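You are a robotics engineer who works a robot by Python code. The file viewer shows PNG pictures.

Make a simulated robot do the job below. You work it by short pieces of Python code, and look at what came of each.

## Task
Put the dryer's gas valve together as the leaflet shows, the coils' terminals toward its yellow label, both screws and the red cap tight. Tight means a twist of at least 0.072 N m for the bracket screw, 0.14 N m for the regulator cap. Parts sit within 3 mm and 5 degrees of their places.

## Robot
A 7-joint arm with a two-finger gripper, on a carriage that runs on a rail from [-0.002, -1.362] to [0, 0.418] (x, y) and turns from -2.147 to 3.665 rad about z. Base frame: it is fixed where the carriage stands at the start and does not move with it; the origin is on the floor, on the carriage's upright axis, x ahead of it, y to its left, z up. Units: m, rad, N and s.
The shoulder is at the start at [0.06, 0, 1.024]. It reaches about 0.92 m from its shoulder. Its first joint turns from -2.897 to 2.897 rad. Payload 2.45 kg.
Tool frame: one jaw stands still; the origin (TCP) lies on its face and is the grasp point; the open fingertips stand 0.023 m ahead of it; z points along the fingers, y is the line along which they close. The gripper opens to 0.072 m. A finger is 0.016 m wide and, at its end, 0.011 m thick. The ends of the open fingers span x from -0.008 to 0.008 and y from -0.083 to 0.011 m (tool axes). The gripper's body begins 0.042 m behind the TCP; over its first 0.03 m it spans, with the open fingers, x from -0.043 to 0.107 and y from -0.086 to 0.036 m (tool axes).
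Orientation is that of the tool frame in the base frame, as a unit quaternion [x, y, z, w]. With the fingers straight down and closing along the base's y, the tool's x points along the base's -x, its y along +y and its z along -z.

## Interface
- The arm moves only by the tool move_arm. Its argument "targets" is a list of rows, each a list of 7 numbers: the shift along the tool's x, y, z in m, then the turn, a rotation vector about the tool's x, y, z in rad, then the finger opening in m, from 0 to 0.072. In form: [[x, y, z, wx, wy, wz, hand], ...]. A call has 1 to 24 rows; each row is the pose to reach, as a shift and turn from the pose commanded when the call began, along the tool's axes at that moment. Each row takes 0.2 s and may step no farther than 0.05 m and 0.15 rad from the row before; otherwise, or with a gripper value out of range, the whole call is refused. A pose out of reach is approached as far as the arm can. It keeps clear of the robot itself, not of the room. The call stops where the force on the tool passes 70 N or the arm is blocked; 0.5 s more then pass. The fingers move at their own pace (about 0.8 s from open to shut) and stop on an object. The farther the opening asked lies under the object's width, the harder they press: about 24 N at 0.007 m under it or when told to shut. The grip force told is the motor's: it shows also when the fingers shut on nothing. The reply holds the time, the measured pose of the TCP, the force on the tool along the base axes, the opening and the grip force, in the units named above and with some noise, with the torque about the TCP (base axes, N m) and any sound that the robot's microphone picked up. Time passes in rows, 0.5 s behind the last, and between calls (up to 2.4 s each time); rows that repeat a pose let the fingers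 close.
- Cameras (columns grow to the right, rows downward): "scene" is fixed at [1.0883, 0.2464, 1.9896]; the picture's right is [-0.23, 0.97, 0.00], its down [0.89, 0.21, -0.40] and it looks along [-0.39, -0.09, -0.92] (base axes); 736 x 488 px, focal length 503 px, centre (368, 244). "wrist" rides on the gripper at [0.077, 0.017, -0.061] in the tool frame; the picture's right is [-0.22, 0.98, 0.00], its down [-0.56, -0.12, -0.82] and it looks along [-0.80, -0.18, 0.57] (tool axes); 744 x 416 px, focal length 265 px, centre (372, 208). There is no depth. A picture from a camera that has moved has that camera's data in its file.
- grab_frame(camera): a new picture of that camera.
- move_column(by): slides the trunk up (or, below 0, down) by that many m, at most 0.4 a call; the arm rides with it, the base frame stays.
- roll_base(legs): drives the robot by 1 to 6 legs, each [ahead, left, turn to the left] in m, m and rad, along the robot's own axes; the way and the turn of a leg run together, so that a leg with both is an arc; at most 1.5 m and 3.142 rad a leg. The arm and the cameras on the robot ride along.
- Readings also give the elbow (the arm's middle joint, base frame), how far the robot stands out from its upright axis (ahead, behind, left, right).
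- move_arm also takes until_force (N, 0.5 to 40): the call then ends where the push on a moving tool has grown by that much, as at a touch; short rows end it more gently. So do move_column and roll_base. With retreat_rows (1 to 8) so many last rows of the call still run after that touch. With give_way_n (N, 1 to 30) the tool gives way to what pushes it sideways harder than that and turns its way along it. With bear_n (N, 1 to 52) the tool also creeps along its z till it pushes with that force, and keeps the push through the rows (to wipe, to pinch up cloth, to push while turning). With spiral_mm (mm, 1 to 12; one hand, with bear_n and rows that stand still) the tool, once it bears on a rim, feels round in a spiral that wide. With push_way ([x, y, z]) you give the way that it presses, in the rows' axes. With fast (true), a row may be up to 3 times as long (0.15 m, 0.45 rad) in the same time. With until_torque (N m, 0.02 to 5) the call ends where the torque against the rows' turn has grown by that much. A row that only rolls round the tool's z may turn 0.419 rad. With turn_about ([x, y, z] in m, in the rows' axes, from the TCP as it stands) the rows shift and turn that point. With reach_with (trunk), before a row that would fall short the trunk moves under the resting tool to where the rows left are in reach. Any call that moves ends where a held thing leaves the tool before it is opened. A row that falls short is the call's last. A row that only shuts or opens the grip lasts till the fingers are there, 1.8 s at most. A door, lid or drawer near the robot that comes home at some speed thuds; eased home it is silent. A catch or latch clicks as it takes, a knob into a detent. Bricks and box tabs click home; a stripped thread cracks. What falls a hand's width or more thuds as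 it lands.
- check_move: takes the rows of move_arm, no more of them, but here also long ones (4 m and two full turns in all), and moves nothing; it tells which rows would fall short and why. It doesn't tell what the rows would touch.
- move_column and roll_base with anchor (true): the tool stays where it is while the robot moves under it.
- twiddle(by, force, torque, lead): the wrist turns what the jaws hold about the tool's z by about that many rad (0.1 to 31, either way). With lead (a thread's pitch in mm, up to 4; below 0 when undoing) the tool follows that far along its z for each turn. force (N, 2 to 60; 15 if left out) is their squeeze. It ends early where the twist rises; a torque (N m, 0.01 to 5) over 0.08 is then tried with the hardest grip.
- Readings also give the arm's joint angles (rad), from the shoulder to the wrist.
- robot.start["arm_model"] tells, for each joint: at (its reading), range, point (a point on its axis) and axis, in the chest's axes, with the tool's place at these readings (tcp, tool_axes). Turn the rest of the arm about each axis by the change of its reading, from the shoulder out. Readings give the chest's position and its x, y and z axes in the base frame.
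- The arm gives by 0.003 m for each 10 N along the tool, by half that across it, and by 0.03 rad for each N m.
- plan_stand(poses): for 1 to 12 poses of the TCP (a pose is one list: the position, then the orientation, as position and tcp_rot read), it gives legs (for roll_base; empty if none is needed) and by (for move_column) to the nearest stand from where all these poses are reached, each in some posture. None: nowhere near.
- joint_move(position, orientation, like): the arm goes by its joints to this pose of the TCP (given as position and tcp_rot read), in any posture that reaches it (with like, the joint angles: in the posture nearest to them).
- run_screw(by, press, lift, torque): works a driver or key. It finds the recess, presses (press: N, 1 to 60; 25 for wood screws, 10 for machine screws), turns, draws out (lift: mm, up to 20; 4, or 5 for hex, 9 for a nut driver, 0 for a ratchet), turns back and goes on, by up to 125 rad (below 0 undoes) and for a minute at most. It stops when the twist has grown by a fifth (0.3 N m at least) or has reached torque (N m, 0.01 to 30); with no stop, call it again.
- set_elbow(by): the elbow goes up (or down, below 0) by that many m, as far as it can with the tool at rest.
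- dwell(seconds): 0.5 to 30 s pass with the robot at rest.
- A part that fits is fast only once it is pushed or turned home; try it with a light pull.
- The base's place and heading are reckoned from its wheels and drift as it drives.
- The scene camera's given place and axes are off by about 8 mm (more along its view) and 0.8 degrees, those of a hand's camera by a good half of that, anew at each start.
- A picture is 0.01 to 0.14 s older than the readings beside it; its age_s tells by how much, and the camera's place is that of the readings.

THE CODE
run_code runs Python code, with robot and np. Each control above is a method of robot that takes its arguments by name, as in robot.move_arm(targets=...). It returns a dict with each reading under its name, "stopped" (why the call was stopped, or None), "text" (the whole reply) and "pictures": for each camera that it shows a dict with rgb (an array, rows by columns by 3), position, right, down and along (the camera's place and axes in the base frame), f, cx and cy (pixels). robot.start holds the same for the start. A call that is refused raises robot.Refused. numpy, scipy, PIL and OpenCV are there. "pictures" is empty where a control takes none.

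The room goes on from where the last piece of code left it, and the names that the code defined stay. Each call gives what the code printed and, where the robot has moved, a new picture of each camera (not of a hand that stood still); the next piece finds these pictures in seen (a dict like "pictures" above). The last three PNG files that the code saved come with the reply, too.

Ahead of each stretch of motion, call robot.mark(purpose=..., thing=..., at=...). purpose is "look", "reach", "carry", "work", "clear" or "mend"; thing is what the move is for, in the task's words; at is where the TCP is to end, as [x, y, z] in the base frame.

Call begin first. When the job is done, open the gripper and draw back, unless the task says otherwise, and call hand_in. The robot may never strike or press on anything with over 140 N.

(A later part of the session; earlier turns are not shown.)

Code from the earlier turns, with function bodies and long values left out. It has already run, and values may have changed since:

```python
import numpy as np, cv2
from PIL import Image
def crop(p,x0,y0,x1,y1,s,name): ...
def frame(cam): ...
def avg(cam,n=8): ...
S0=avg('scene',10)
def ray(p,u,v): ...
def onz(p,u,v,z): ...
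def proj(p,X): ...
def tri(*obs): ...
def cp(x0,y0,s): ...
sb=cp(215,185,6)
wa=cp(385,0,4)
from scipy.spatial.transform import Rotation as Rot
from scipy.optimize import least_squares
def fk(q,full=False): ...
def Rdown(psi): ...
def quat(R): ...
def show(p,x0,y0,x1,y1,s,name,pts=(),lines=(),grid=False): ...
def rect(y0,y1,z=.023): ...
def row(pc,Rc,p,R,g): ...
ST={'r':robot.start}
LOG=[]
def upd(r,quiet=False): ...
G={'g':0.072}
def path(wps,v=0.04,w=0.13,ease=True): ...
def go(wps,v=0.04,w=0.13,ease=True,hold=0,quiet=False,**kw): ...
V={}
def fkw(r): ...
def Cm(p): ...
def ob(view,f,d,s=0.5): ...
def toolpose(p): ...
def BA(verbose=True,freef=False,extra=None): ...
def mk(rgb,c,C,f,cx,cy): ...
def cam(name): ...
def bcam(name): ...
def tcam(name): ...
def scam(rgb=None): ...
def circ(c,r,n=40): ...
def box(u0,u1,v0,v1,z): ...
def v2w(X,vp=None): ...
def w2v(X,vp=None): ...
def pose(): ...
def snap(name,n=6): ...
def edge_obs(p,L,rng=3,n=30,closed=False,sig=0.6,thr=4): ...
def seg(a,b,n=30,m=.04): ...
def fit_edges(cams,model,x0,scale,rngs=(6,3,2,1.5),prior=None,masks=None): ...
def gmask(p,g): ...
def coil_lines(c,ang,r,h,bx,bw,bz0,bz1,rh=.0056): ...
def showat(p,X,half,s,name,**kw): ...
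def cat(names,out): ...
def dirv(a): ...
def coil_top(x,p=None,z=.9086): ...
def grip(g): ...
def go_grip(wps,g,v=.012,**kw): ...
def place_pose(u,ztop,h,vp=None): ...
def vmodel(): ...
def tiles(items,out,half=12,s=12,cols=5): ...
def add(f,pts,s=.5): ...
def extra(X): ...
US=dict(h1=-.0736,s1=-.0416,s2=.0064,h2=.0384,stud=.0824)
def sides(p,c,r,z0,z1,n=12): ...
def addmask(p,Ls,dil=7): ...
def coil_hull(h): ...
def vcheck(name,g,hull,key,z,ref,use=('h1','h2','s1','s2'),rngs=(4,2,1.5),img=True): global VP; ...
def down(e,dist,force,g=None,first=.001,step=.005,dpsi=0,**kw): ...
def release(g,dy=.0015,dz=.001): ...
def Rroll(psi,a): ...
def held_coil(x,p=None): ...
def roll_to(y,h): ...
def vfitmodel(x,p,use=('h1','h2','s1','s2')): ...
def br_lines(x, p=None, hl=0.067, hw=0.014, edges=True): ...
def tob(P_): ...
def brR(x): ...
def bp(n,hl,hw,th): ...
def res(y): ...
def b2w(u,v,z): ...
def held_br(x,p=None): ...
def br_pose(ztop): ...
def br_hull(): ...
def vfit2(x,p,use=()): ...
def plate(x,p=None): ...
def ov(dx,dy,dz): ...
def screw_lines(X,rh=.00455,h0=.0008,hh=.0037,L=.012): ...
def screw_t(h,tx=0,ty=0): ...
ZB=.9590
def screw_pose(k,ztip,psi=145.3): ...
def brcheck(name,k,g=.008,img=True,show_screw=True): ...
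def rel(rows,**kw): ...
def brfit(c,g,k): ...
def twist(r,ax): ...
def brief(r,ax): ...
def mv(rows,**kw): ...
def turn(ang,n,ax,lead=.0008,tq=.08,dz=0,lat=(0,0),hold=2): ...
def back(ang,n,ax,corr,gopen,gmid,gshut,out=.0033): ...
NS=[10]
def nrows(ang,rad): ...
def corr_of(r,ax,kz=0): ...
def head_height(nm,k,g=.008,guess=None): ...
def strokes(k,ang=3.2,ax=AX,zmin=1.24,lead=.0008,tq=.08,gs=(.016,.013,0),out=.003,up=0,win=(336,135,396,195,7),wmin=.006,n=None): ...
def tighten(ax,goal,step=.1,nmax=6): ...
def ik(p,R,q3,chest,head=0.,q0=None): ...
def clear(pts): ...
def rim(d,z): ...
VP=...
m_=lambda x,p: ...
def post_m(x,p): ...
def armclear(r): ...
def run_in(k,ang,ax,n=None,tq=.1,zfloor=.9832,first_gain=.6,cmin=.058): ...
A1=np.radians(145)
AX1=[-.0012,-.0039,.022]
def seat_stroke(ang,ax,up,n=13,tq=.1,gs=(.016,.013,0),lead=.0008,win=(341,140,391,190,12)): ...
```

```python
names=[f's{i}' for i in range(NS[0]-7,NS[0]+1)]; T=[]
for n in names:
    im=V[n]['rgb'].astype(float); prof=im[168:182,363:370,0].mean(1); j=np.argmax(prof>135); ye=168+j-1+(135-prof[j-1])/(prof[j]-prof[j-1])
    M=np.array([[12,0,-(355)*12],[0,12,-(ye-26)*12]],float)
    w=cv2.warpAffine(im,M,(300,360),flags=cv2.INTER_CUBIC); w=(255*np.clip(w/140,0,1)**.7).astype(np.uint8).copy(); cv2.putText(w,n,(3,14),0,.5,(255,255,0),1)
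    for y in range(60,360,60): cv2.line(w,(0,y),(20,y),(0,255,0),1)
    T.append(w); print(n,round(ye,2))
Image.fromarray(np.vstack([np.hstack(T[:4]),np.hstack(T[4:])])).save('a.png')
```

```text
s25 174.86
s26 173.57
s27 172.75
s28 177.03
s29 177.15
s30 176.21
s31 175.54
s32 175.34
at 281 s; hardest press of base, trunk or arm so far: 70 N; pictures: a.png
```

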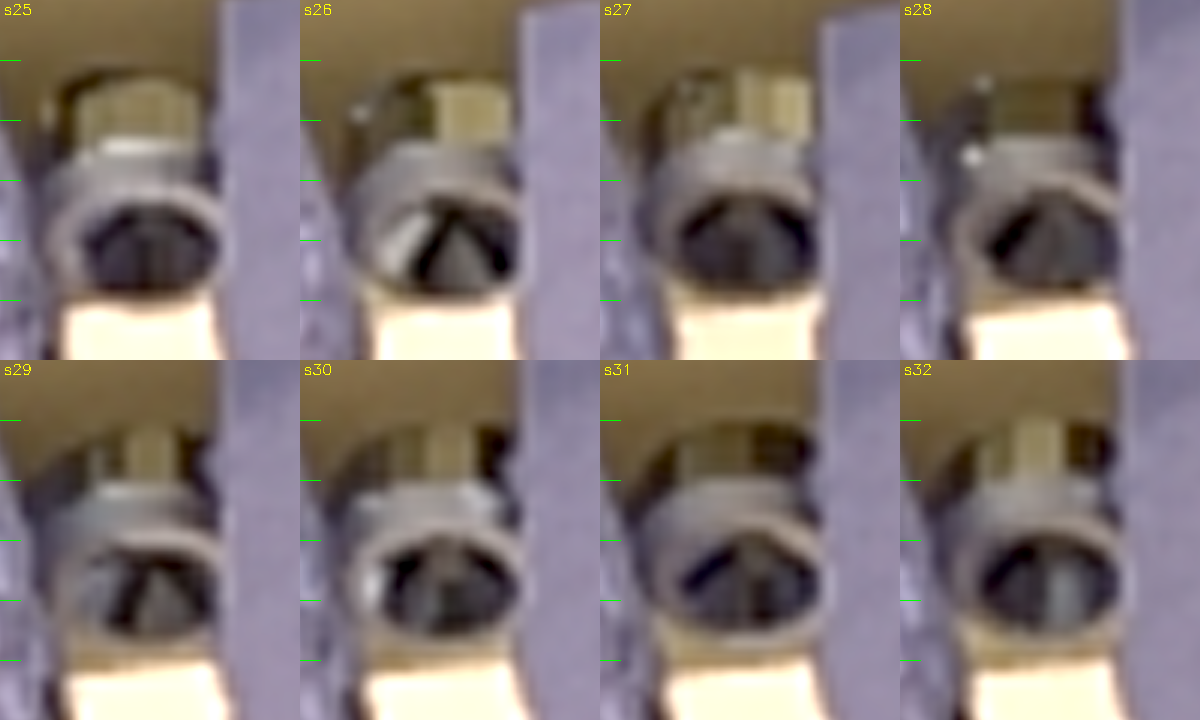

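```python
def psi_now():
    R=Rot.from_quat(ST['r']['tcp_rot']).as_matrix(); return np.degrees(np.arctan2(R[1,0],R[0,0]))%360
def probe(tq,ax,psi_end,rate=.14,lead=.0004):
    ang=np.radians(psi_now()-psi_end); n=int(np.ceil(ang/rate)); a0=psi_now()
    r=turn(ang,min(n,22),ax,tq=tq,lead=lead,hold=0); print(f'limit {tq}: turned {a0-psi_now():.1f} deg',end=' '); brief(r,ax); return r
r=back(A1,nrows(A1,.0071),AX1,corr_of(ST['r'],AX1)-[0,0,.0007],.016,.013,0,out=.003); brief(r,AX1)
r=probe(.055,AX1,150)
if r['stopped'] and psi_now()>175: r=probe(.08,AX1,150)
NS[0]+=1; snap(f's{NS[0]}',4); show(tcam(f's{NS[0]}'),341,140,391,190,12,'a.png')
```

```text
t=285.6 z=0.984 psi=295.2 twist=0.053 Ftool=[-1.5  0.8 -0.6] g=0.0076,24.1 q3=0.236 elbow=1.232 []
limit 0.055: turned 145.4 deg t=291.8 z=0.985 psi=149.7 twist=0.033 Ftool=[-1.   2.4 -2. ] g=0.0076,24.4 q3=-0.201 elbow=1.2251 []
at 292 s; hardest press of base, trunk or arm so far: 70 N; pictures: scene, wrist, a.png
```

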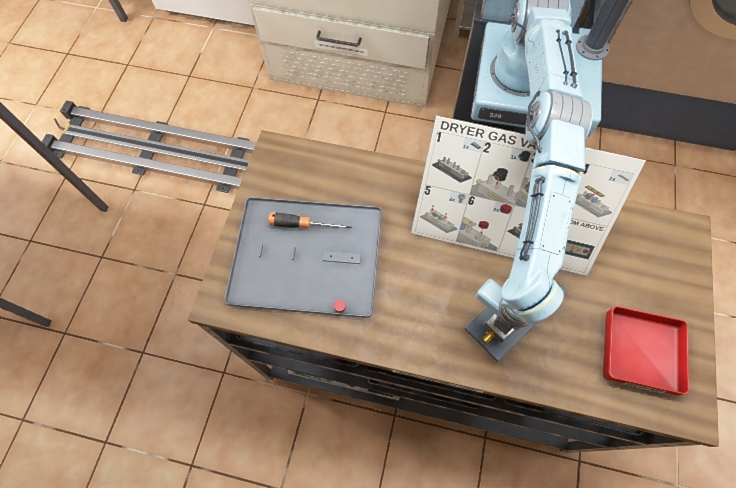

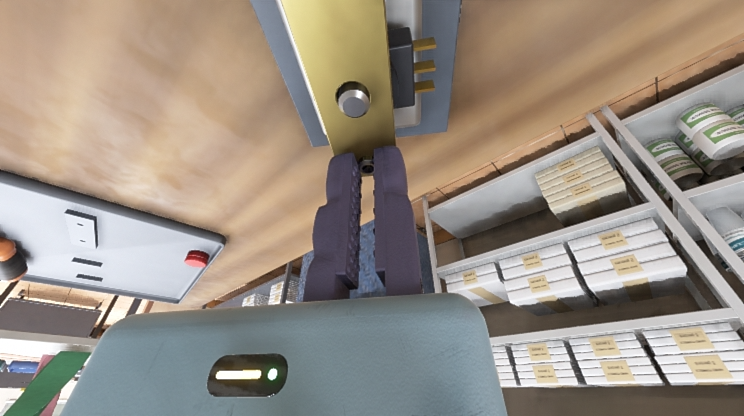

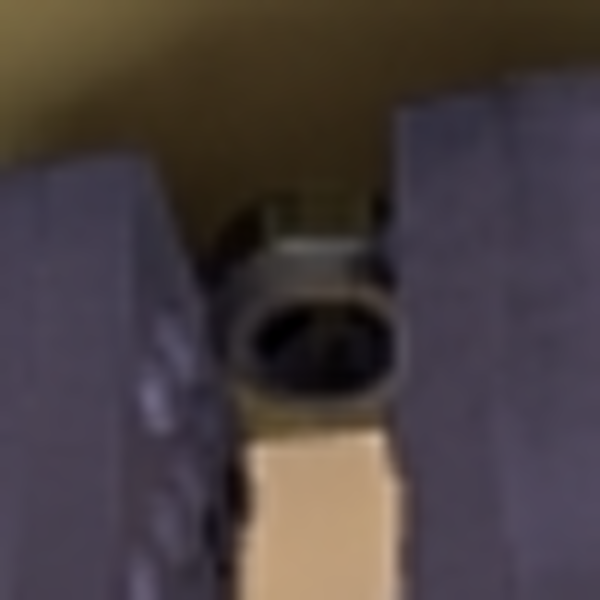

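```python
r=back(A1,nrows(A1,.0071),AX1,corr_of(ST['r'],AX1)-[0,0,.0006],.016,.013,0,out=.003); brief(r,AX1)
r=probe(.06,AX1,150,rate=.18)
NS[0]+=1; snap(f's{NS[0]}',4); show(tcam(f's{NS[0]}'),341,140,391,190,12,'a.png')
```

```text
t=295.7 z=0.9853 psi=295.0 twist=-0.029 Ftool=[-1.5  2.4 -0.1] g=0.0076,24.0 q3=0.232 elbow=1.2276 []
limit 0.06: turned 2.6 deg t=296.5 z=0.9856 psi=292.4 twist=0.029 Ftool=[ 0.   1.  -0.3] g=0.0071,23.3 q3=0.223 elbow=1.2305 ['stopped in row 2: the torque grew by the amount asked; the commanded pose is now the measured one']
at 296 s; hardest press of base, trunk or arm so far: 70 N; pictures: scene, wrist, a.png
```

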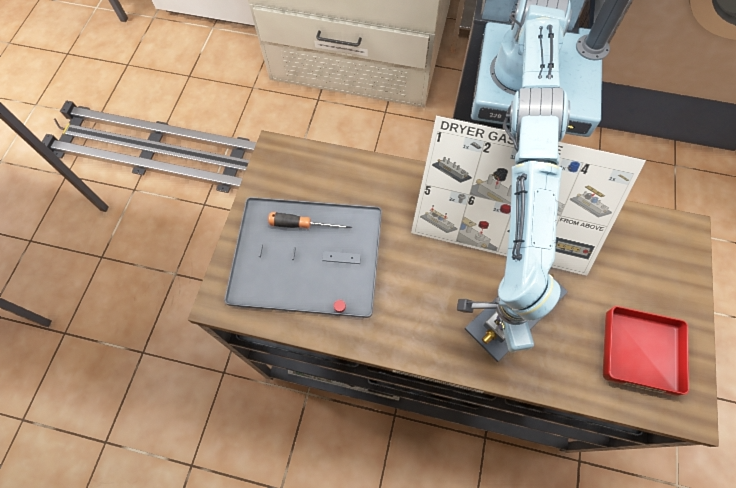

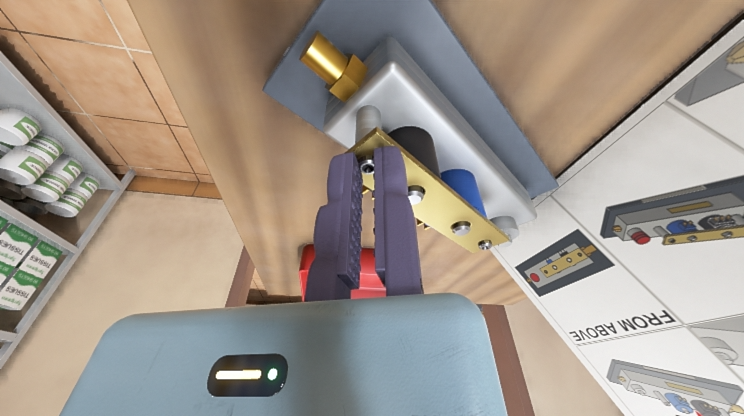

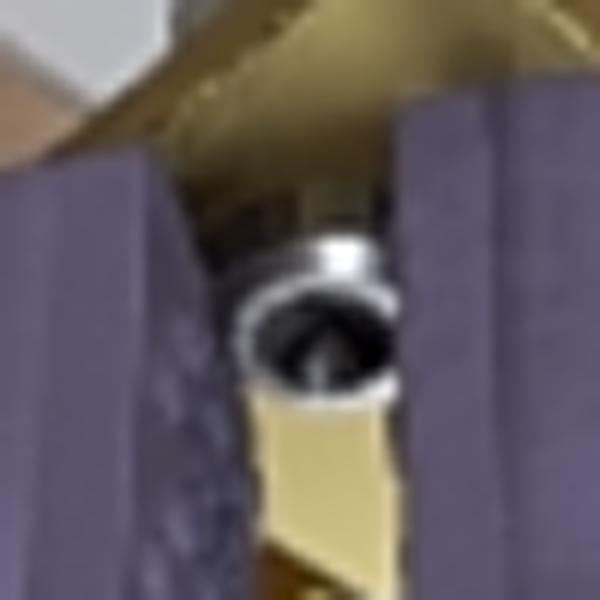

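```python
print([ (l['t'],l['moment'][2]) for l in LOG[-9:]])
r=probe(.09,AX1,150,rate=.14)
NS[0]+=1; snap(f's{NS[0]}',4); show(tcam(f's{NS[0]}'),341,140,391,190,12,'a.png'); print(r['text'])
```

```text
[(265.3, 0.05), (268.9, 0.05), (273.2, -0.01), (277.0, 0.03), (281.3, 0.02), (285.6, 0.06), (291.8, 0.04), (295.7, -0.02), (296.5, 0.03)]
limit 0.09: turned 142.3 deg t=301.9 z=0.9839 psi=150.1 twist=0.032 Ftool=[ 0.9  1.6 -0.1] g=0.0076,23.9 q3=-0.204 elbow=1.2238 []
t: 301.9
position: [0.771, 0.4539, 0.9839]
tcp_rot: [0.258, 0.966, 0.001, 0.001]
force: [0.0, 1.9, 0.1]
moment: [0.03, -0.02, 0.03]
grip_width: 0.0076
grip_force: 23.9
joint angles: [-0.077, 1.192, -0.204, 0.679, -0.246, 1.525, 0.052]
elbow: [0.4517, 0.4526, 1.2238]
joints allow a turn about the tool's z of: [3.316, -3.316]
trunk travel left (down, up): [-0.59, 0.0]
robot x, y, heading: [-0.0006, 0.4176, 0.035]
stands out: [0.833, 0.228, 0.236, 1.99]
chest position: [0.0007, 0.4152, 1.1066]
chest axes: [[0.9994, 0.0344, 0.0], [-0.0344, 0.9994, -0.0001], [0.0, 0.0001, 1.0]]
hardest press of base, trunk or arm so far: 70 N
stops so far: 1
at 302 s; hardest press of base, trunk or arm so far: 70 N; pictures: scene, wrist, a.png
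```

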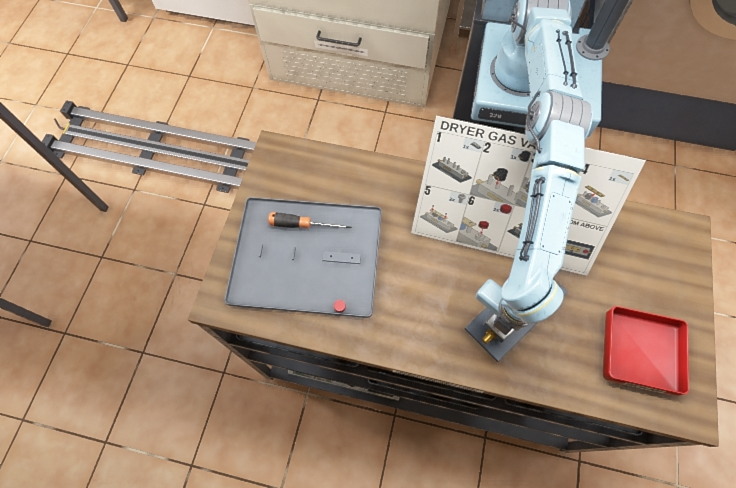

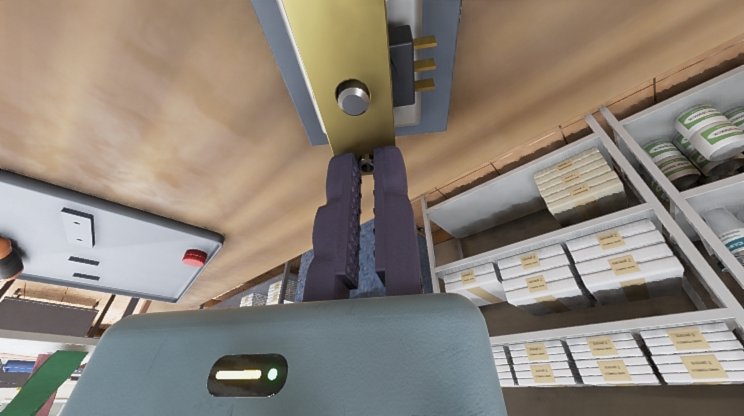

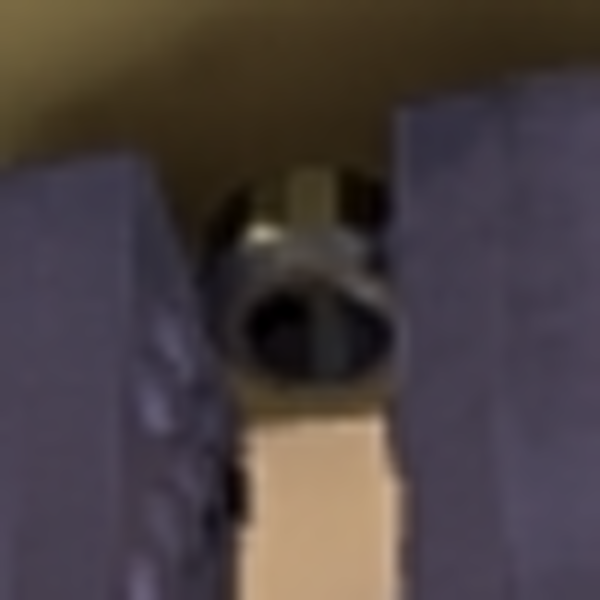

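```python
def creep(ax,ang=.03,n=4):
    g=G['g']; r=mv([[0,0,0,0,0,ang*(i+1)/n,g] for i in range(n)],turn_about=[float(a) for a in ax]); return brief(r,ax)[0]
ms=[creep(AX1) for _ in range(3)]; print(np.mean(ms))
def compare(names,out='a.png'):
    T=[]
    for n in names:
        im=V[n]['rgb'].astype(float); prof=im[168:182,363:370,0].mean(1); j=np.argmax(prof>135); ye=168+j-1+(135-prof[j-1])/(prof[j]-prof[j-1])
        M=np.array([[12,0,-(355)*12],[0,12,-(ye-26)*12]],float)
        w=cv2.warpAffine(im,M,(300,360),flags=cv2.INTER_CUBIC); w=(255*np.clip(w/140,0,1)**.7).astype(np.uint8).copy(); cv2.putText(w,f'{n} {ye:.2f}',(3,14),0,.5,(255,255,0),1)
        for y in range(60,360,60): cv2.line(w,(0,y),(20,y),(0,255,0),1)
        T.append(w)
    Image.fromarray(np.hstack(T)).save(out)
compare(['s30','s31','s32','s33','s35'])
```

```text
t=302.8 z=0.9838 psi=148.3 twist=0.046 Ftool=[-0.8  0.4  1.1] g=0.0076,24.0 q3=-0.215 elbow=1.2221 []
t=303.8 z=0.9838 psi=146.9 twist=0.013 Ftool=[-2.  -0.9 -0.2] g=0.0076,24.2 q3=-0.22 elbow=1.2178 []
t=304.9 z=0.9838 psi=144.7 twist=0.054 Ftool=[-1.9 -1.1 -2. ] g=0.0076,23.7 q3=-0.225 elbow=1.2178 []
0.03767670892888122
at 305 s; hardest press of base, trunk or arm so far: 70 N; pictures: scene, wrist, a.png
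```

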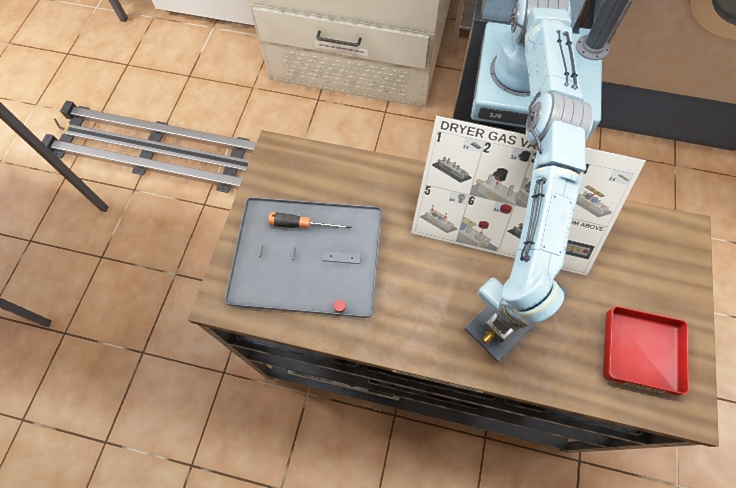

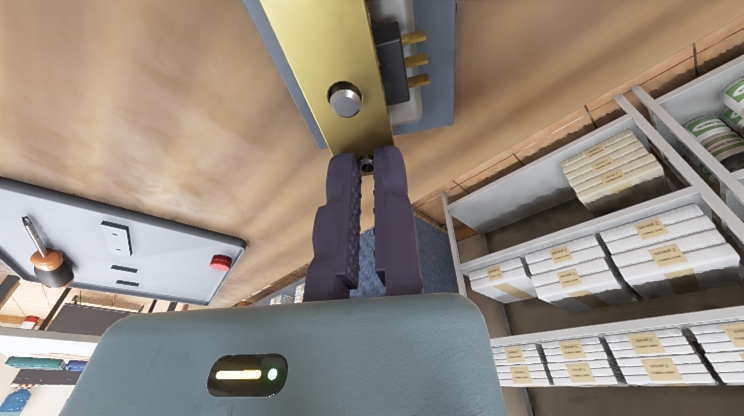

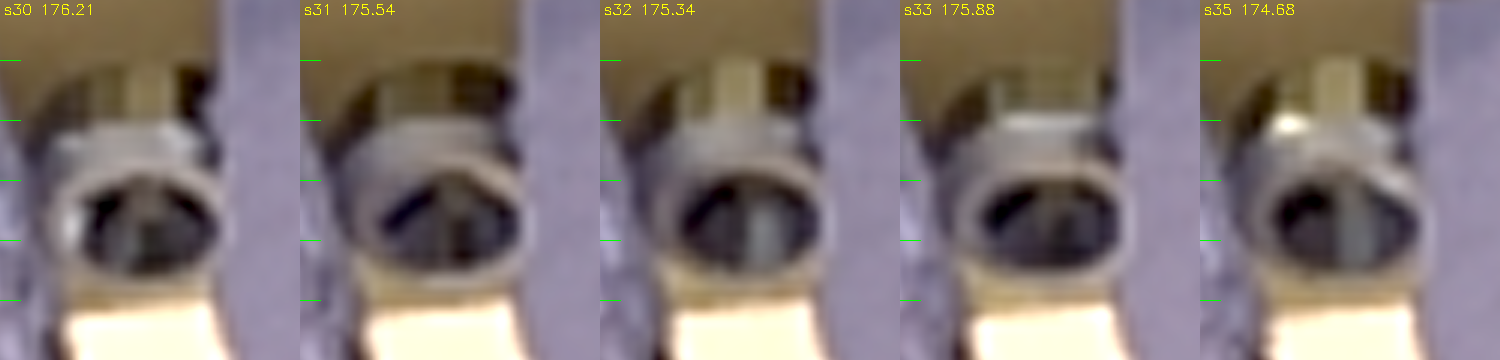

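```python
print(sorted({l.split(':')[0][:40] for r_ in LOG for l in r_['text'].split('\n')}))
def corners_fit(c,obs,x0=None):
    x0=np.r_[v2w([US['mid'],0,ZB]),VP[2]]
    def res(x):
        R=Rot.from_euler('z',x[3],degrees=True); return np.r_[np.concatenate([proj(c,R.apply(P_)+x[:3])-uv for P_,uv in obs]),(x[2]-ZB)/.001]
    s=least_squares(res,x0,x_scale=[.001,.001,.001,1]); print(s.x.round(4),s.fun.round(2)); return s.x
c=cam('s34'); show(c,335,115,405,195,12,'t0.png'); show(c,450,210,520,270,12,'t1.png'); cat(['t0.png','t1.png'],'a.png')
c=cam('s19'); show(c,335,115,405,195,12,'t0.png'); show(c,470,200,540,260,12,'t1.png'); cat(['t0.png','t1.png'],'b.png')
```

```text
['chest axes', 'chest position', 'elbow', 'fingers rolled', 'force', 'grip_force', 'grip_width', 'hardest press of base, trunk or arm so f', 'joint angles', "joints allow a turn about the tool's z o", 'mean force', 'moment', 'position', 'robot x, y, heading', 'stands out', 'stopped', 'stopped in row 10', 'stopped in row 15', 'stopped in row 2', 'stopped in row 4', 'stopped in row 6', 'stopped in row 8', 'stopped in row 9', 'stops so far', 'strokes', 't', 'tcp_rot', 'the forearm leant on something, up to 31', 'the forearm leant on something, up to 63', 'the forearm leant on something, up to 72', 'trunk travel left (down, up)']
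at 305 s; hardest press of base, trunk or arm so far: 70 N; pictures: a.png, b.png
```

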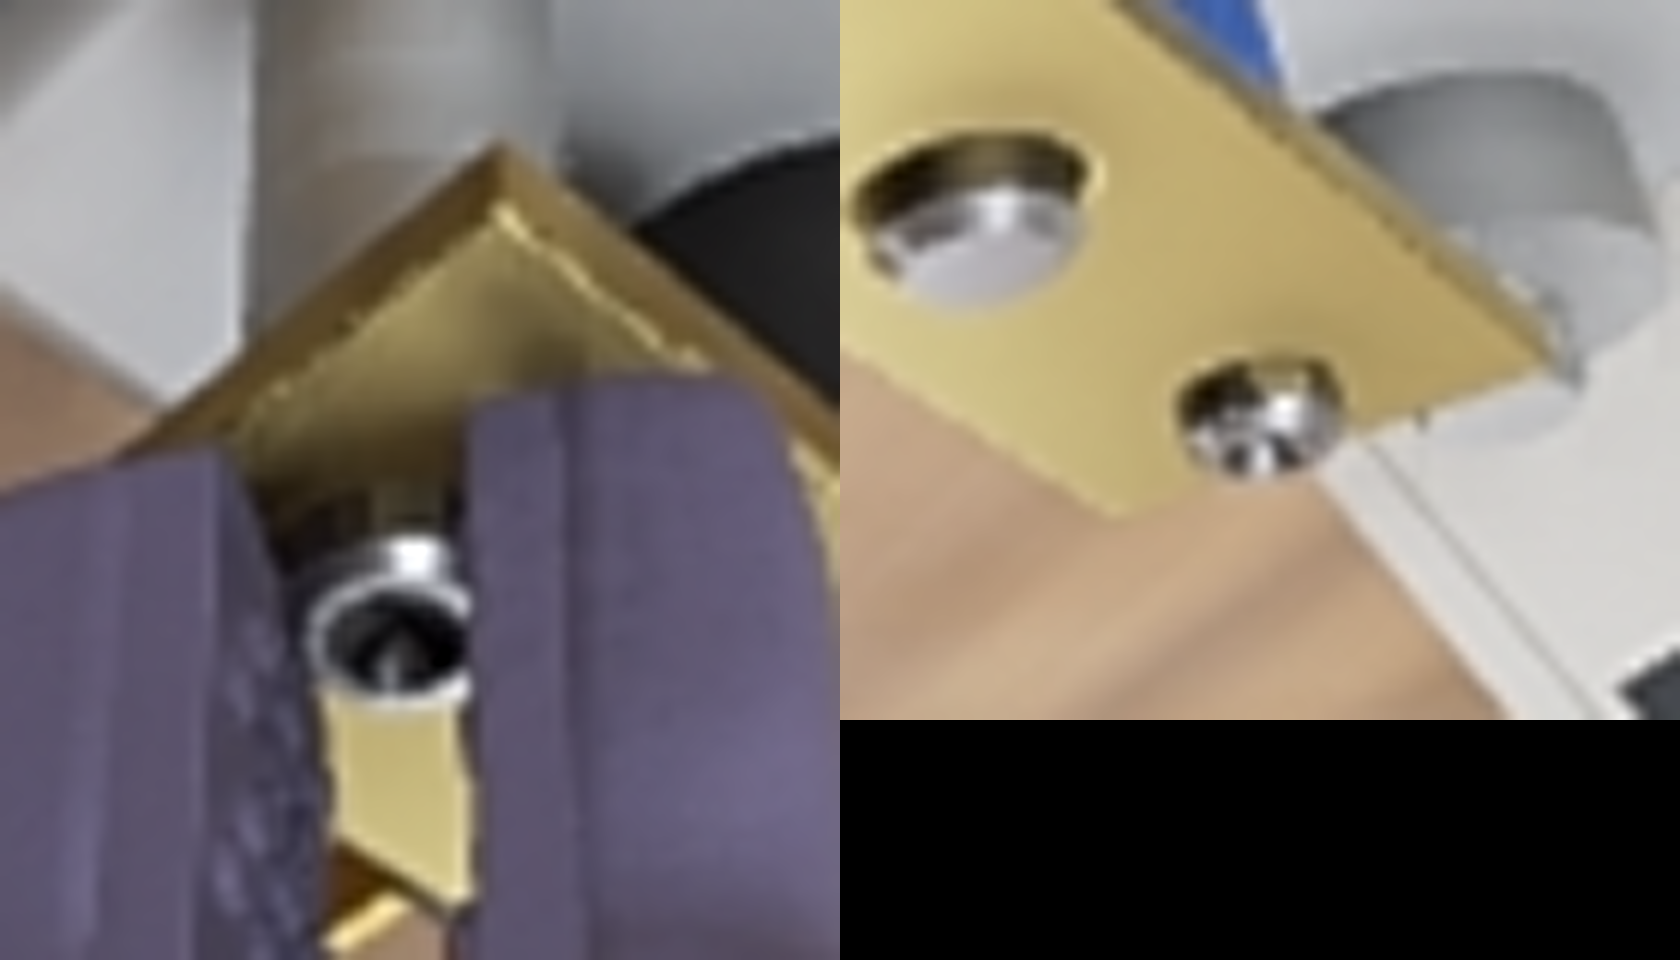

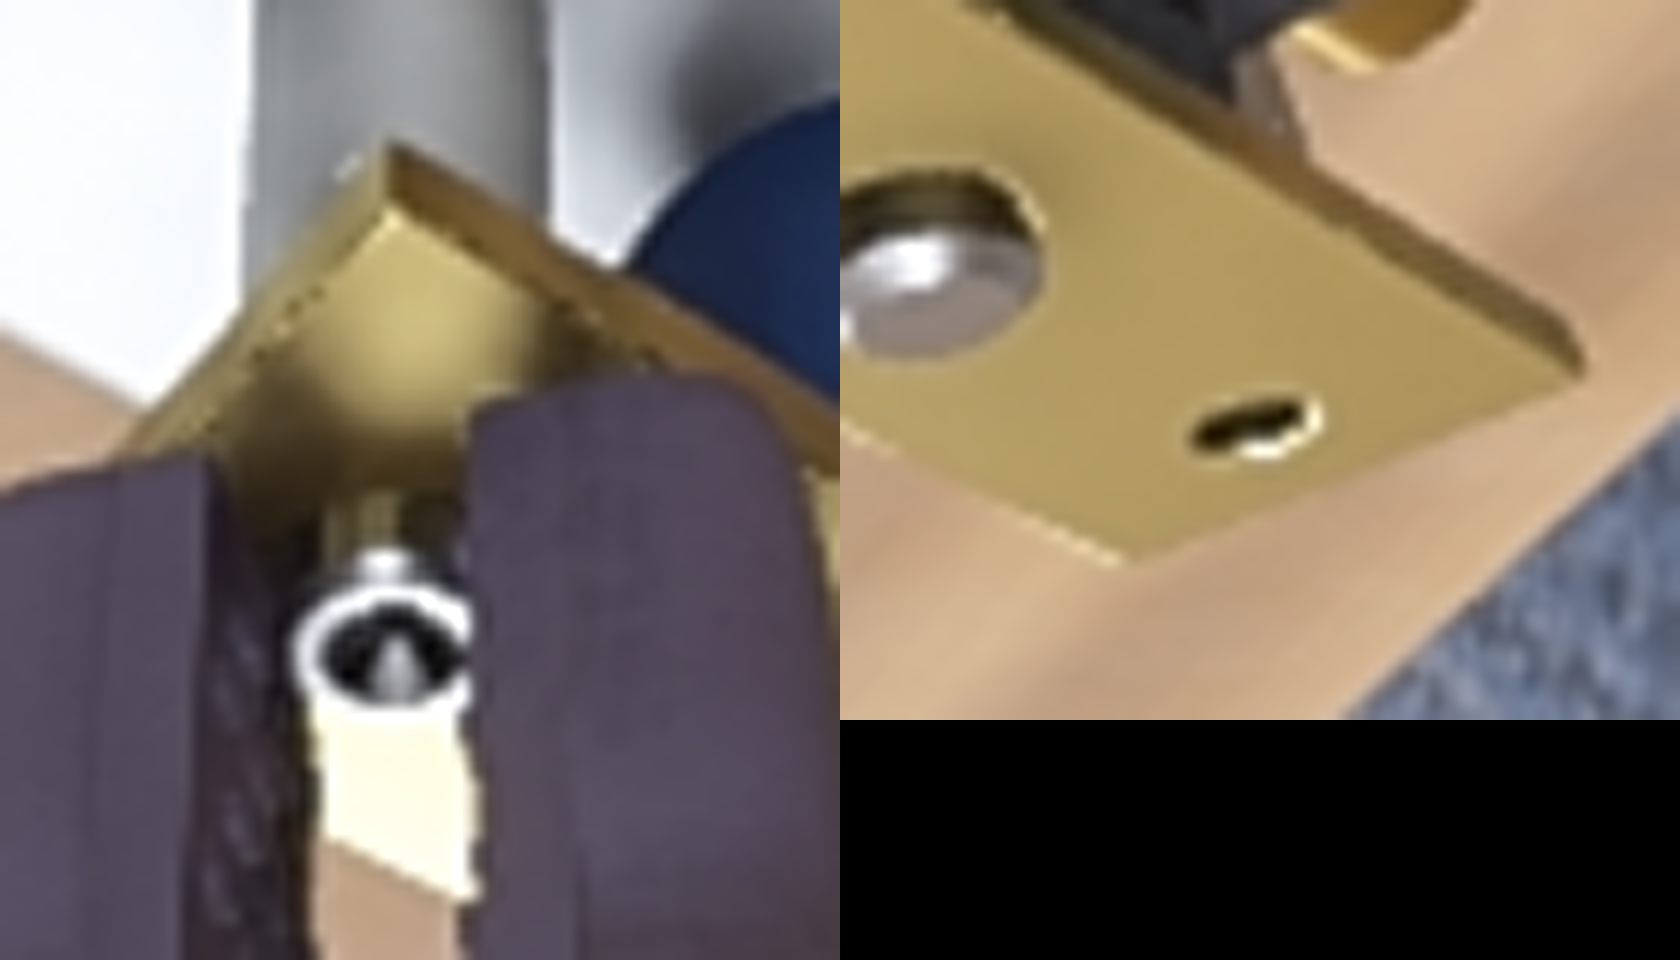

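```python
for i,n in enumerate(('s34','s19','s17','s16')): show(cam(n),350,98,385,185,11,f't{i}.png')
cat([f't{i}.png' for i in range(4)],'a.png')
for n,k,uv in (('s34','h1',cp(335,115,12)(396,642)),('s19','h2',cp(335,115,12)(392,655)),('s17','h2',cp(336,135,7)(215,235)),('s16','h2',cp(336,135,7)(214,228))):
    c=cam(n); xp=fit_edges([c],post_m,(c['tp']+c['tR']@[-.001,-.004,0])[:2],[.001,.001],rngs=(4,2,1.5))
    o,d=ray(c,*uv); s_=((np.r_[xp,0]-o)[:2]@d[:2])/(d[:2]@d[:2]); print(n,(o+s_*d).round(4),c['tp'].round(4))
```

```text
fit [0.76983, 0.44999] n 42 inl 34 med 0.31 sd [0.0001, 9e-05]
s34 [0.7698 0.45   0.9641] [0.7667 0.4474 0.9852]
fit [0.67681, 0.51405] n 45 inl 34 med 0.26 sd [7e-05, 9e-05]
s19 [0.6768 0.514  0.9636] [0.6804 0.5154 0.9834]
fit [0.67775, 0.51343] n 47 inl 40 med 0.3 sd [9e-05, 9e-05]
s17 [0.6774 0.5135 0.9645] [0.6816 0.5138 0.9841]
fit [0.67796, 0.5142] n 45 inl 41 med 0.2 sd [8e-05, 8e-05]
s16 [0.6778 0.5142 0.9646] [0.682  0.5136 0.9838]
at 305 s; hardest press of base, trunk or arm so far: 70 N; pictures: a.png
```

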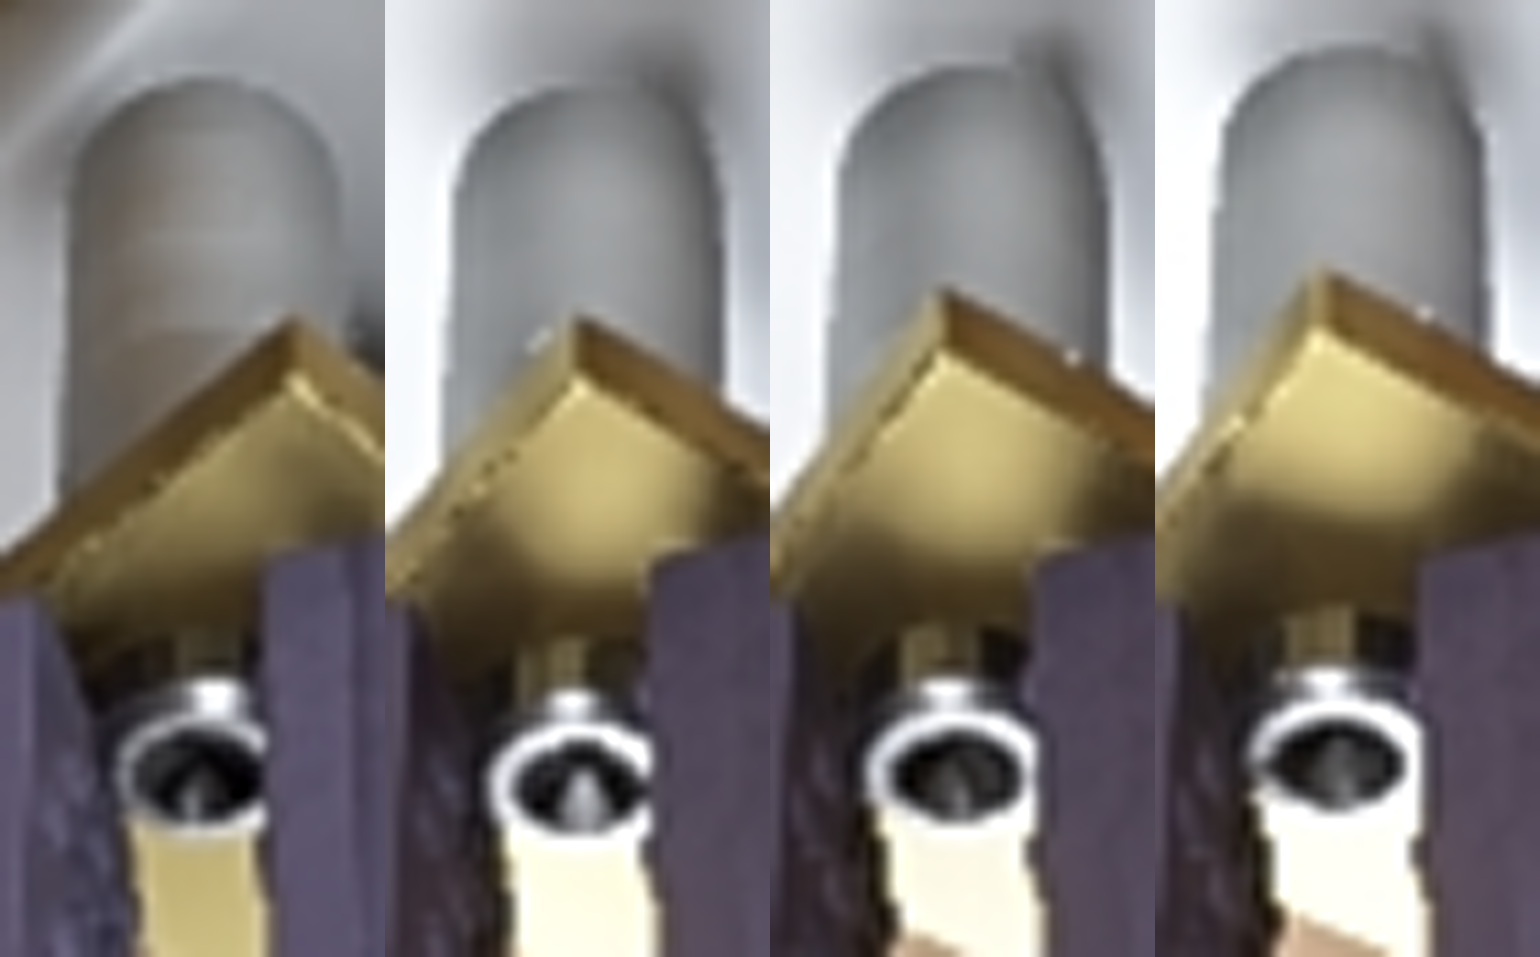

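```python
tipX,e=tri((scam(S0['rgb']),*sb(822,254)),(bcam('w0'),*wa(773,245)),(bcam('w1'),*cp(190,30,6)(823,330)),(bcam('w2'),*cp(0,60,5)(541,107))); print(tipX,e)
rootX,e=tri((scam(S0['rgb']),*sb(574,228)),(bcam('w0'),*wa(489,345)),(bcam('w1'),*cp(190,30,6)(556,434)),(bcam('w2'),*cp(0,60,5)(349,283))); print(rootX,e)
ad=(tipX-rootX)/np.linalg.norm(tipX-rootX); print(ad,np.linalg.norm(tipX-rootX))
PROF=np.array([[0,.0005],[.005,.003],[.1,.003],[.1,.009],[.104,.013],[.125,.012],[.14,.0135],[.16,.016],[.182,.016],[.193,.014],[.199,.008],[.2,.001]])
def drv_lines(tp_,a,p,prof=None):
    prof=PROF if prof is None else prof; C=tp_-prof[:,:1]*a; L=[]
    v=p['position']-C; v=v-(v@a)[:,None]*a; D=np.linalg.norm(v,axis=1)[:,None]; v/=D; w=np.cross(a,v); cs=prof[:,1:]/D
    return [C+prof[:,1:]*(v*cs+s*w*np.sqrt(1-cs**2)) for s in(-1,1)]
for i,(n,w) in enumerate((('r2',(0,110,240,320,4)),('r1',(0,0,260,270,3)))):
    cc=cam(n); show(cc,*w,f't{i}.png',lines=drv_lines(tipX,ad,cc))
cat(['t0.png','t1.png'],'a.png')
cc=bcam('w0'); show(cc,430,45,590,130,8,'b.png',lines=drv_lines(tipX,ad,cc))
sB=scam(); show(sB,260,200,360,245,13,'c.png',lines=drv_lines(tipX,ad,sB))
```

```text
[0.59372386 0.07947065 0.88933347] [array([0.2, 0.2]), array([-0.1, -0.2]), array([-0. , -0.1]), array([-0.3,  0.4])]
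[ 0.60704523 -0.01992471  0.8965265 ] [array([ 0.3, -0.3]), array([-0.3, -0.2]), array([-0.2,  0.4]), array([0.8, 0.1])]
[-0.1324959   0.98859823 -0.07154276] 0.1005417111882436
at 305 s; hardest press of base, trunk or arm so far: 70 N; pictures: a.png, b.png, c.png
```

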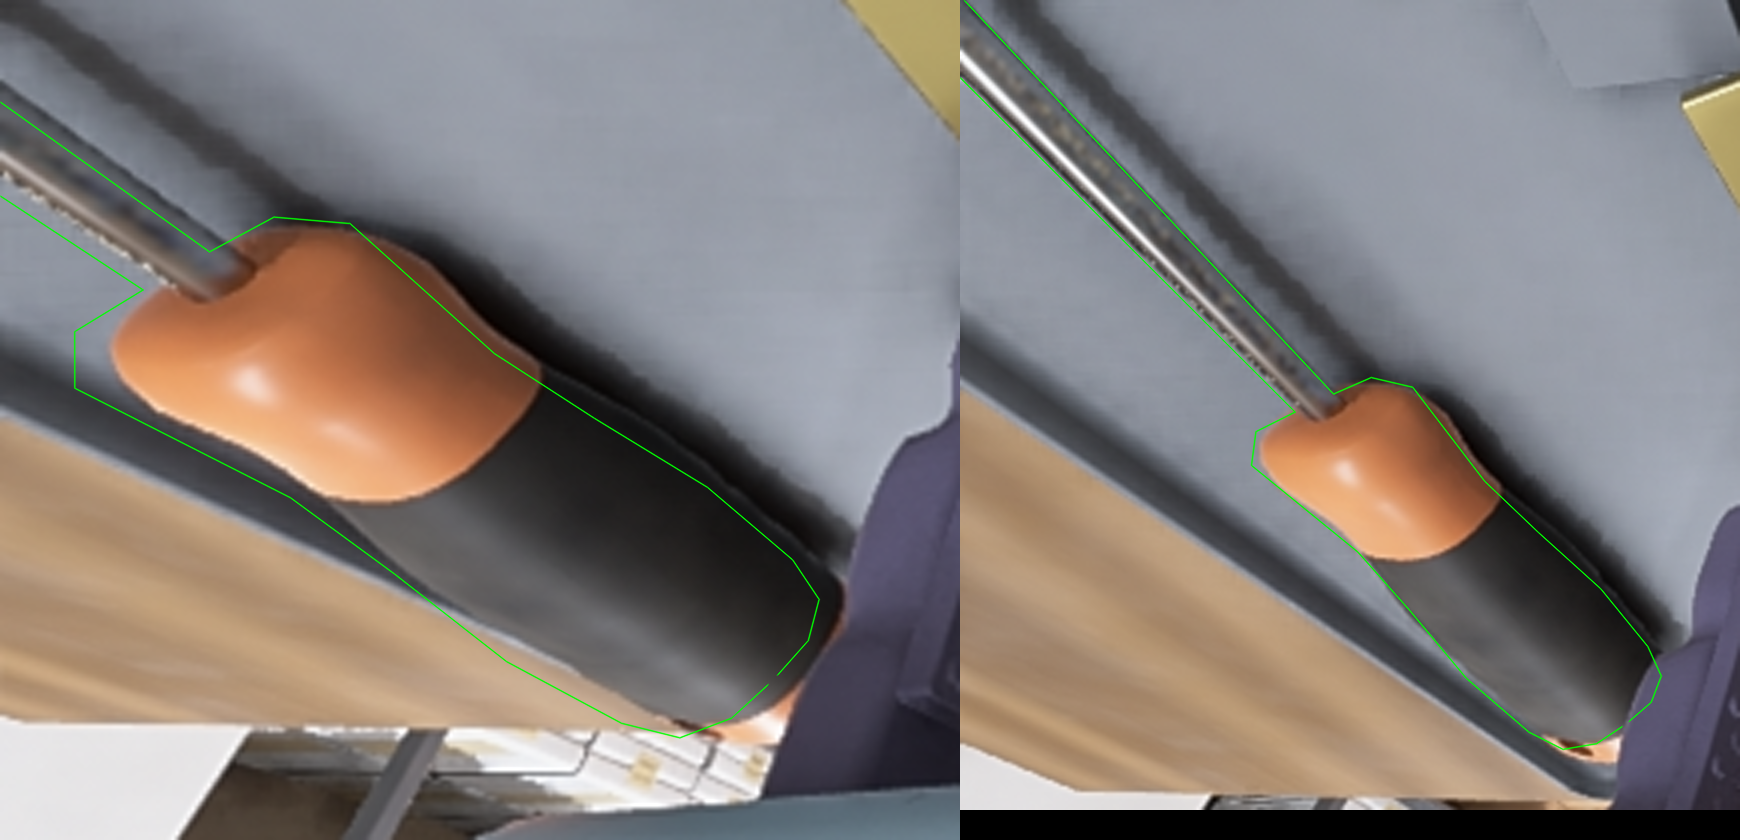

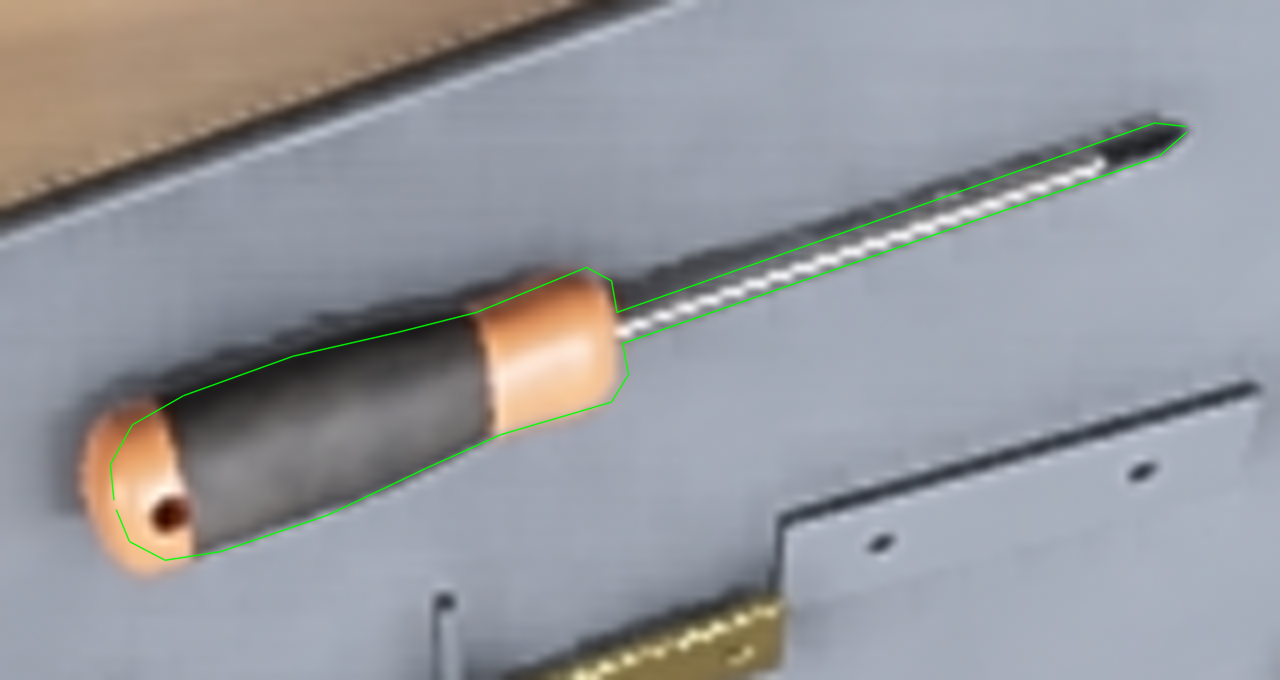

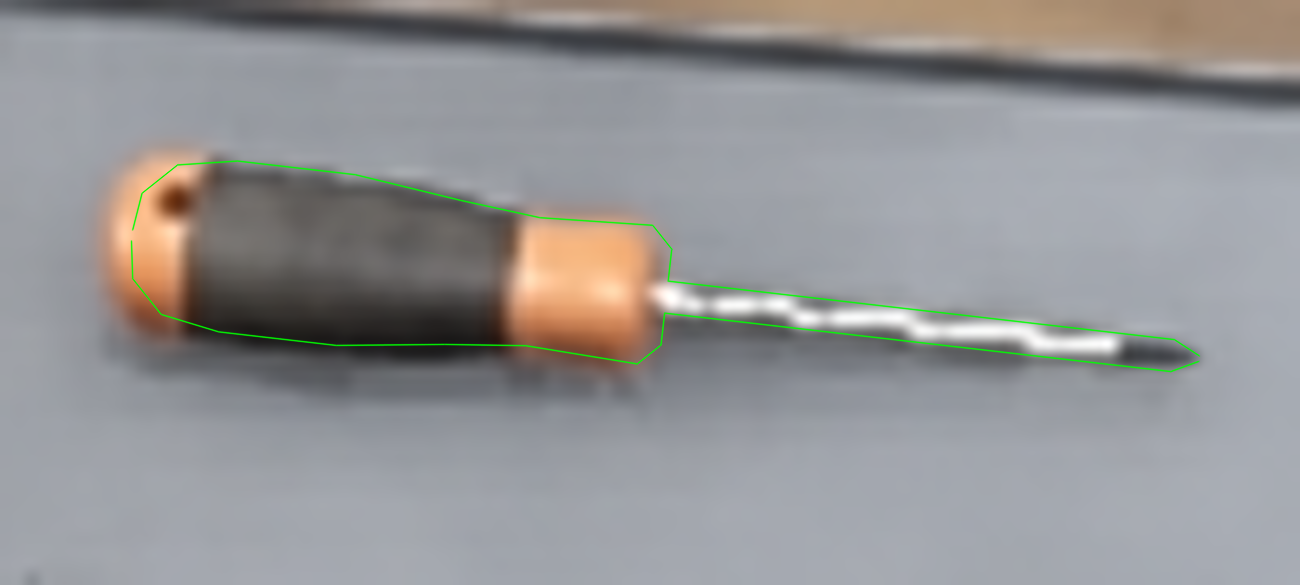

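```python
ad=np.array([-.1325,.9892,-.0640]); ad/=np.linalg.norm(ad); tipX=np.array([.5938,.0795,.8895])
AL=np.radians(45); dT=np.array([np.sin(AL),0,np.cos(AL)]); gT=np.array([0,-.0163,.012]); SG=.172; tipT=gT+SG*dT
def R_from(d_world,y_world,d_tool=None):
    d_tool=dT if d_tool is None else d_tool
    return Rot.align_vectors([d_world,y_world],[d_tool,[0,1,0]],weights=[1000,1])[0].as_matrix()
Rd=R_from(ad,dirv(7.63)); td=tipX-SG*ad-Rd@gT; print(td,Rd.round(3))
def Rscrew(psi): return R_from([0,0,-1.],dirv(psi-90))
for yb in (0,.08):
    q,pts,e=ik(td,Rd,-.3,np.array([0,yb,1.107]),q0=np.array([.4,1.1,1.1,.5,1.3,.8])); print(yb,q.round(2),pts[3].round(3),pts[5].round(3),clear(pts).round(3),e.round(5))
for k in ('h1','h2'):
    for psi in (250,235,180,125,110):
        R=Rscrew(psi); p=v2w([US[k],0,.9615])-R@tipT; q,pts,e=ik(p,R,0,np.array([0,.412,1.107])); print(k,psi,q.round(2),pts[3].round(3),pts[5].round(3),clear(pts).round(3),e.round(5))
```

```text
[ 0.6337959  -0.09631876  0.90951799] [[-0.1    0.991 -0.088]
 [ 0.744  0.133  0.655]
 [ 0.66   0.    -0.751]]
0 [ 0.19  1.12 -0.3   1.29  0.43  1.61  0.08] [ 0.433 -0.083  1.25 ] [ 0.65  -0.215  1.046] 0.308 0.0
0.08 [ 0.32  1.19 -0.3   1.11  0.29  1.77  0.02] [ 0.427 -0.055  1.223] [ 0.65  -0.215  1.046] 0.266 0.0
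h1 250 [ 0.13  0.87  0.    1.03  0.44  1.4  -2.06] [0.392 0.368 1.34 ] [0.708 0.326 1.27 ] 0.181 0.0
h1 235 [ 0.11  0.77  0.    1.23  0.6   1.08 -1.84] [0.369 0.379 1.371] [0.678 0.346 1.27 ] 0.198 0.0
h1 180 [-0.09  0.66  0.    1.46 -0.34  0.29  0.25] [0.337 0.438 1.405] [0.633 0.466 1.27 ] 0.199 0.0
h1 125 [-0.24  0.91  0.    0.96 -1.19  1.3   1.16] [0.393 0.494 1.327] [0.705 0.571 1.27 ] 0.173 0.0
h1 110 [-0.25  1.07  0.    0.62 -1.31  1.7   1.06] [0.422 0.503 1.27 ] [0.739 0.583 1.27 ] 0.12 0.0
h2 250 [ 0.04  0.61  0.    1.54  0.65  1.13 -2.14] [0.325 0.401 1.417] [0.616 0.39  1.27 ] 0.198 0.0
h2 235 [ 0.    0.55  0.    1.67  0.84  0.85 -1.94] [0.304 0.411 1.434] [0.586 0.41  1.27 ] 0.188 0.0
h2 180 [-0.24  0.48  0.    1.79  2.17 -0.23 -1.9 ] [0.276 0.465 1.449] [0.541 0.529 1.27 ] 0.165 0.0
h2 125 [-0.38  0.71  0.    1.36 -1.25  1.26  1.44] [0.332 0.521 1.391] [0.613 0.634 1.27 ] 0.186 0.0
h2 110 [-0.38  0.8   0.    1.17 -1.28  1.57  1.42] [0.356 0.53  1.361] [0.647 0.647 1.27 ] 0.184 0.0
at 305 s; hardest press of base, trunk or arm so far: 70 N; pictures: none, as the robot has not moved
```

```python
AL=np.radians(31); dT=np.array([np.sin(AL),0,np.cos(AL)]); SG=.173; gT=np.array([0,-.0163,.011]); tipT=gT+SG*dT
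Rd=R_from(ad,dirv(7.63)); td=tipX-SG*ad-Rd@gT; print(td,Rd.round(3))
for P_ in ([-.008,0,.0237],[-.043,0,-.042],[-.043,0,-.072],[-.05,0,-.11],[-.06,0,-.18]): print(P_,(td+Rd@P_).round(4))
for yb in (0,.08):
    q,pts,e=ik(td,Rd,-.3,np.array([0,yb,1.107]),q0=np.array([.4,1.1,1.1,.5,1.3,.8])); print(yb,q.round(2),pts[3].round(3),pts[5].round(3),clear(pts).round(3),e.round(5))
for k in ('h1','h2'):
    q0=None
    for psi in (270,250,225,200,180,160,135,115):
        R=Rscrew(psi); p=v2w([US[k],0,.9615])-R@tipT; q,pts,e=ik(p,R,0,np.array([0,.412,1.107]),q0=q0); q0=np.r_[q[:2],q[3:]]; print(k,psi,q.round(2),pts[3].round(3),pts[5].round(3),clear(pts).round(3),e.round(5))
```

```text
[ 0.63407736 -0.09842002  0.90682828] [[-0.076  0.991 -0.109]
 [ 0.564  0.133  0.815]
 [ 0.822  0.    -0.569]]
[-0.008, 0, 0.0237] [ 0.6321 -0.0836  0.8868]
[-0.043, 0, -0.042] [ 0.6419 -0.1569  0.8954]
[-0.043, 0, -0.072] [ 0.6452 -0.1814  0.9124]
[-0.05, 0, -0.11] [ 0.6499 -0.2163  0.9283]
[-0.06, 0, -0.18] [ 0.6583 -0.279   0.9599]
0 [ 0.24  1.22 -0.3   1.18  0.41  1.93 -0.09] [ 0.439 -0.106  1.212] [ 0.654 -0.246  1.01 ] 0.317 0.0
0.08 [ 0.38  1.31 -0.3   0.95  0.24  2.11 -0.14] [ 0.429 -0.079  1.177] [ 0.654 -0.246  1.01 ] 0.277 0.0
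h1 270 [ 0.09  1.05  0.    0.57 -0.08  1.92 -2.29] [0.43  0.379 1.276] [0.754 0.35  1.3  ] 0.12 0.0
h1 250 [ 0.08  0.88  0.    0.91  0.13  1.47 -1.88] [0.397 0.386 1.335] [0.721 0.362 1.3  ] 0.175 0.0
h1 225 [ 0.03  0.77  0.    1.14  0.21  1.06 -1.35] [0.37  0.401 1.371] [0.689 0.391 1.3  ] 0.209 0.0
h1 200 [-0.03  0.72  0.    1.23  0.05  0.79 -0.68] [0.357 0.421 1.386] [0.671 0.431 1.3  ] 0.215 0.0
h1 180 [-0.09  0.73  0.    1.23 -0.27  0.76 -0.06] [0.357 0.438 1.385] [0.671 0.466 1.3  ] 0.214 0.0
h1 160 [-0.14  0.77  0.    1.14 -0.59  0.9   0.44] [0.367 0.455 1.372] [0.683 0.498 1.3  ] 0.208 0.0
h1 135 [-0.18  0.88  0.    0.91 -0.85  1.26  0.8 ] [0.392 0.473 1.335] [0.712 0.531 1.3  ] 0.18 0.0
h1 115 [-0.19  1.05  0.    0.57 -1.04  1.68  0.88] [0.424 0.483 1.277] [0.743 0.546 1.3  ] 0.124 0.0
h2 270 [-0.    0.69  0.    1.29  0.17  1.44 -2.21] [0.349 0.413 1.394] [0.662 0.414 1.3  ] 0.217 0.0
h2 250 [-0.02  0.61  0.    1.45  0.31  1.14 -1.84] [0.324 0.418 1.417] [0.629 0.425 1.3  ] 0.217 0.0
h2 225 [-0.08  0.54  0.    1.58  0.36  0.79 -1.3 ] [0.301 0.431 1.436] [0.596 0.454 1.3  ] 0.211 0.0
h2 200 [-0.16  0.51  0.    1.63  0.07  0.55 -0.5 ] [0.289 0.448 1.442] [0.579 0.494 1.3  ] 0.205 0.0
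h2 180 [-0.22  0.53  0.    1.6  -0.39  0.57  0.26] [0.291 0.464 1.439] [0.579 0.529 1.3  ] 0.203 0.0
h2 160 [-0.28  0.57  0.    1.52 -0.71  0.77  0.77] [0.302 0.48  1.428] [0.591 0.562 1.3  ] 0.206 0.0
h2 135 [-0.32  0.66  0.    1.35 -0.9   1.12  1.11] [0.326 0.499 1.404] [0.62  0.595 1.3  ] 0.208 0.0
h2 115 [-0.32  0.75  0.    1.17 -0.99  1.43  1.25] [0.35  0.509 1.376] [0.651 0.61  1.3  ] 0.204 0.0
at 305 s; hardest press of base, trunk or arm so far: 70 N; pictures: none, as the robot has not moved
```

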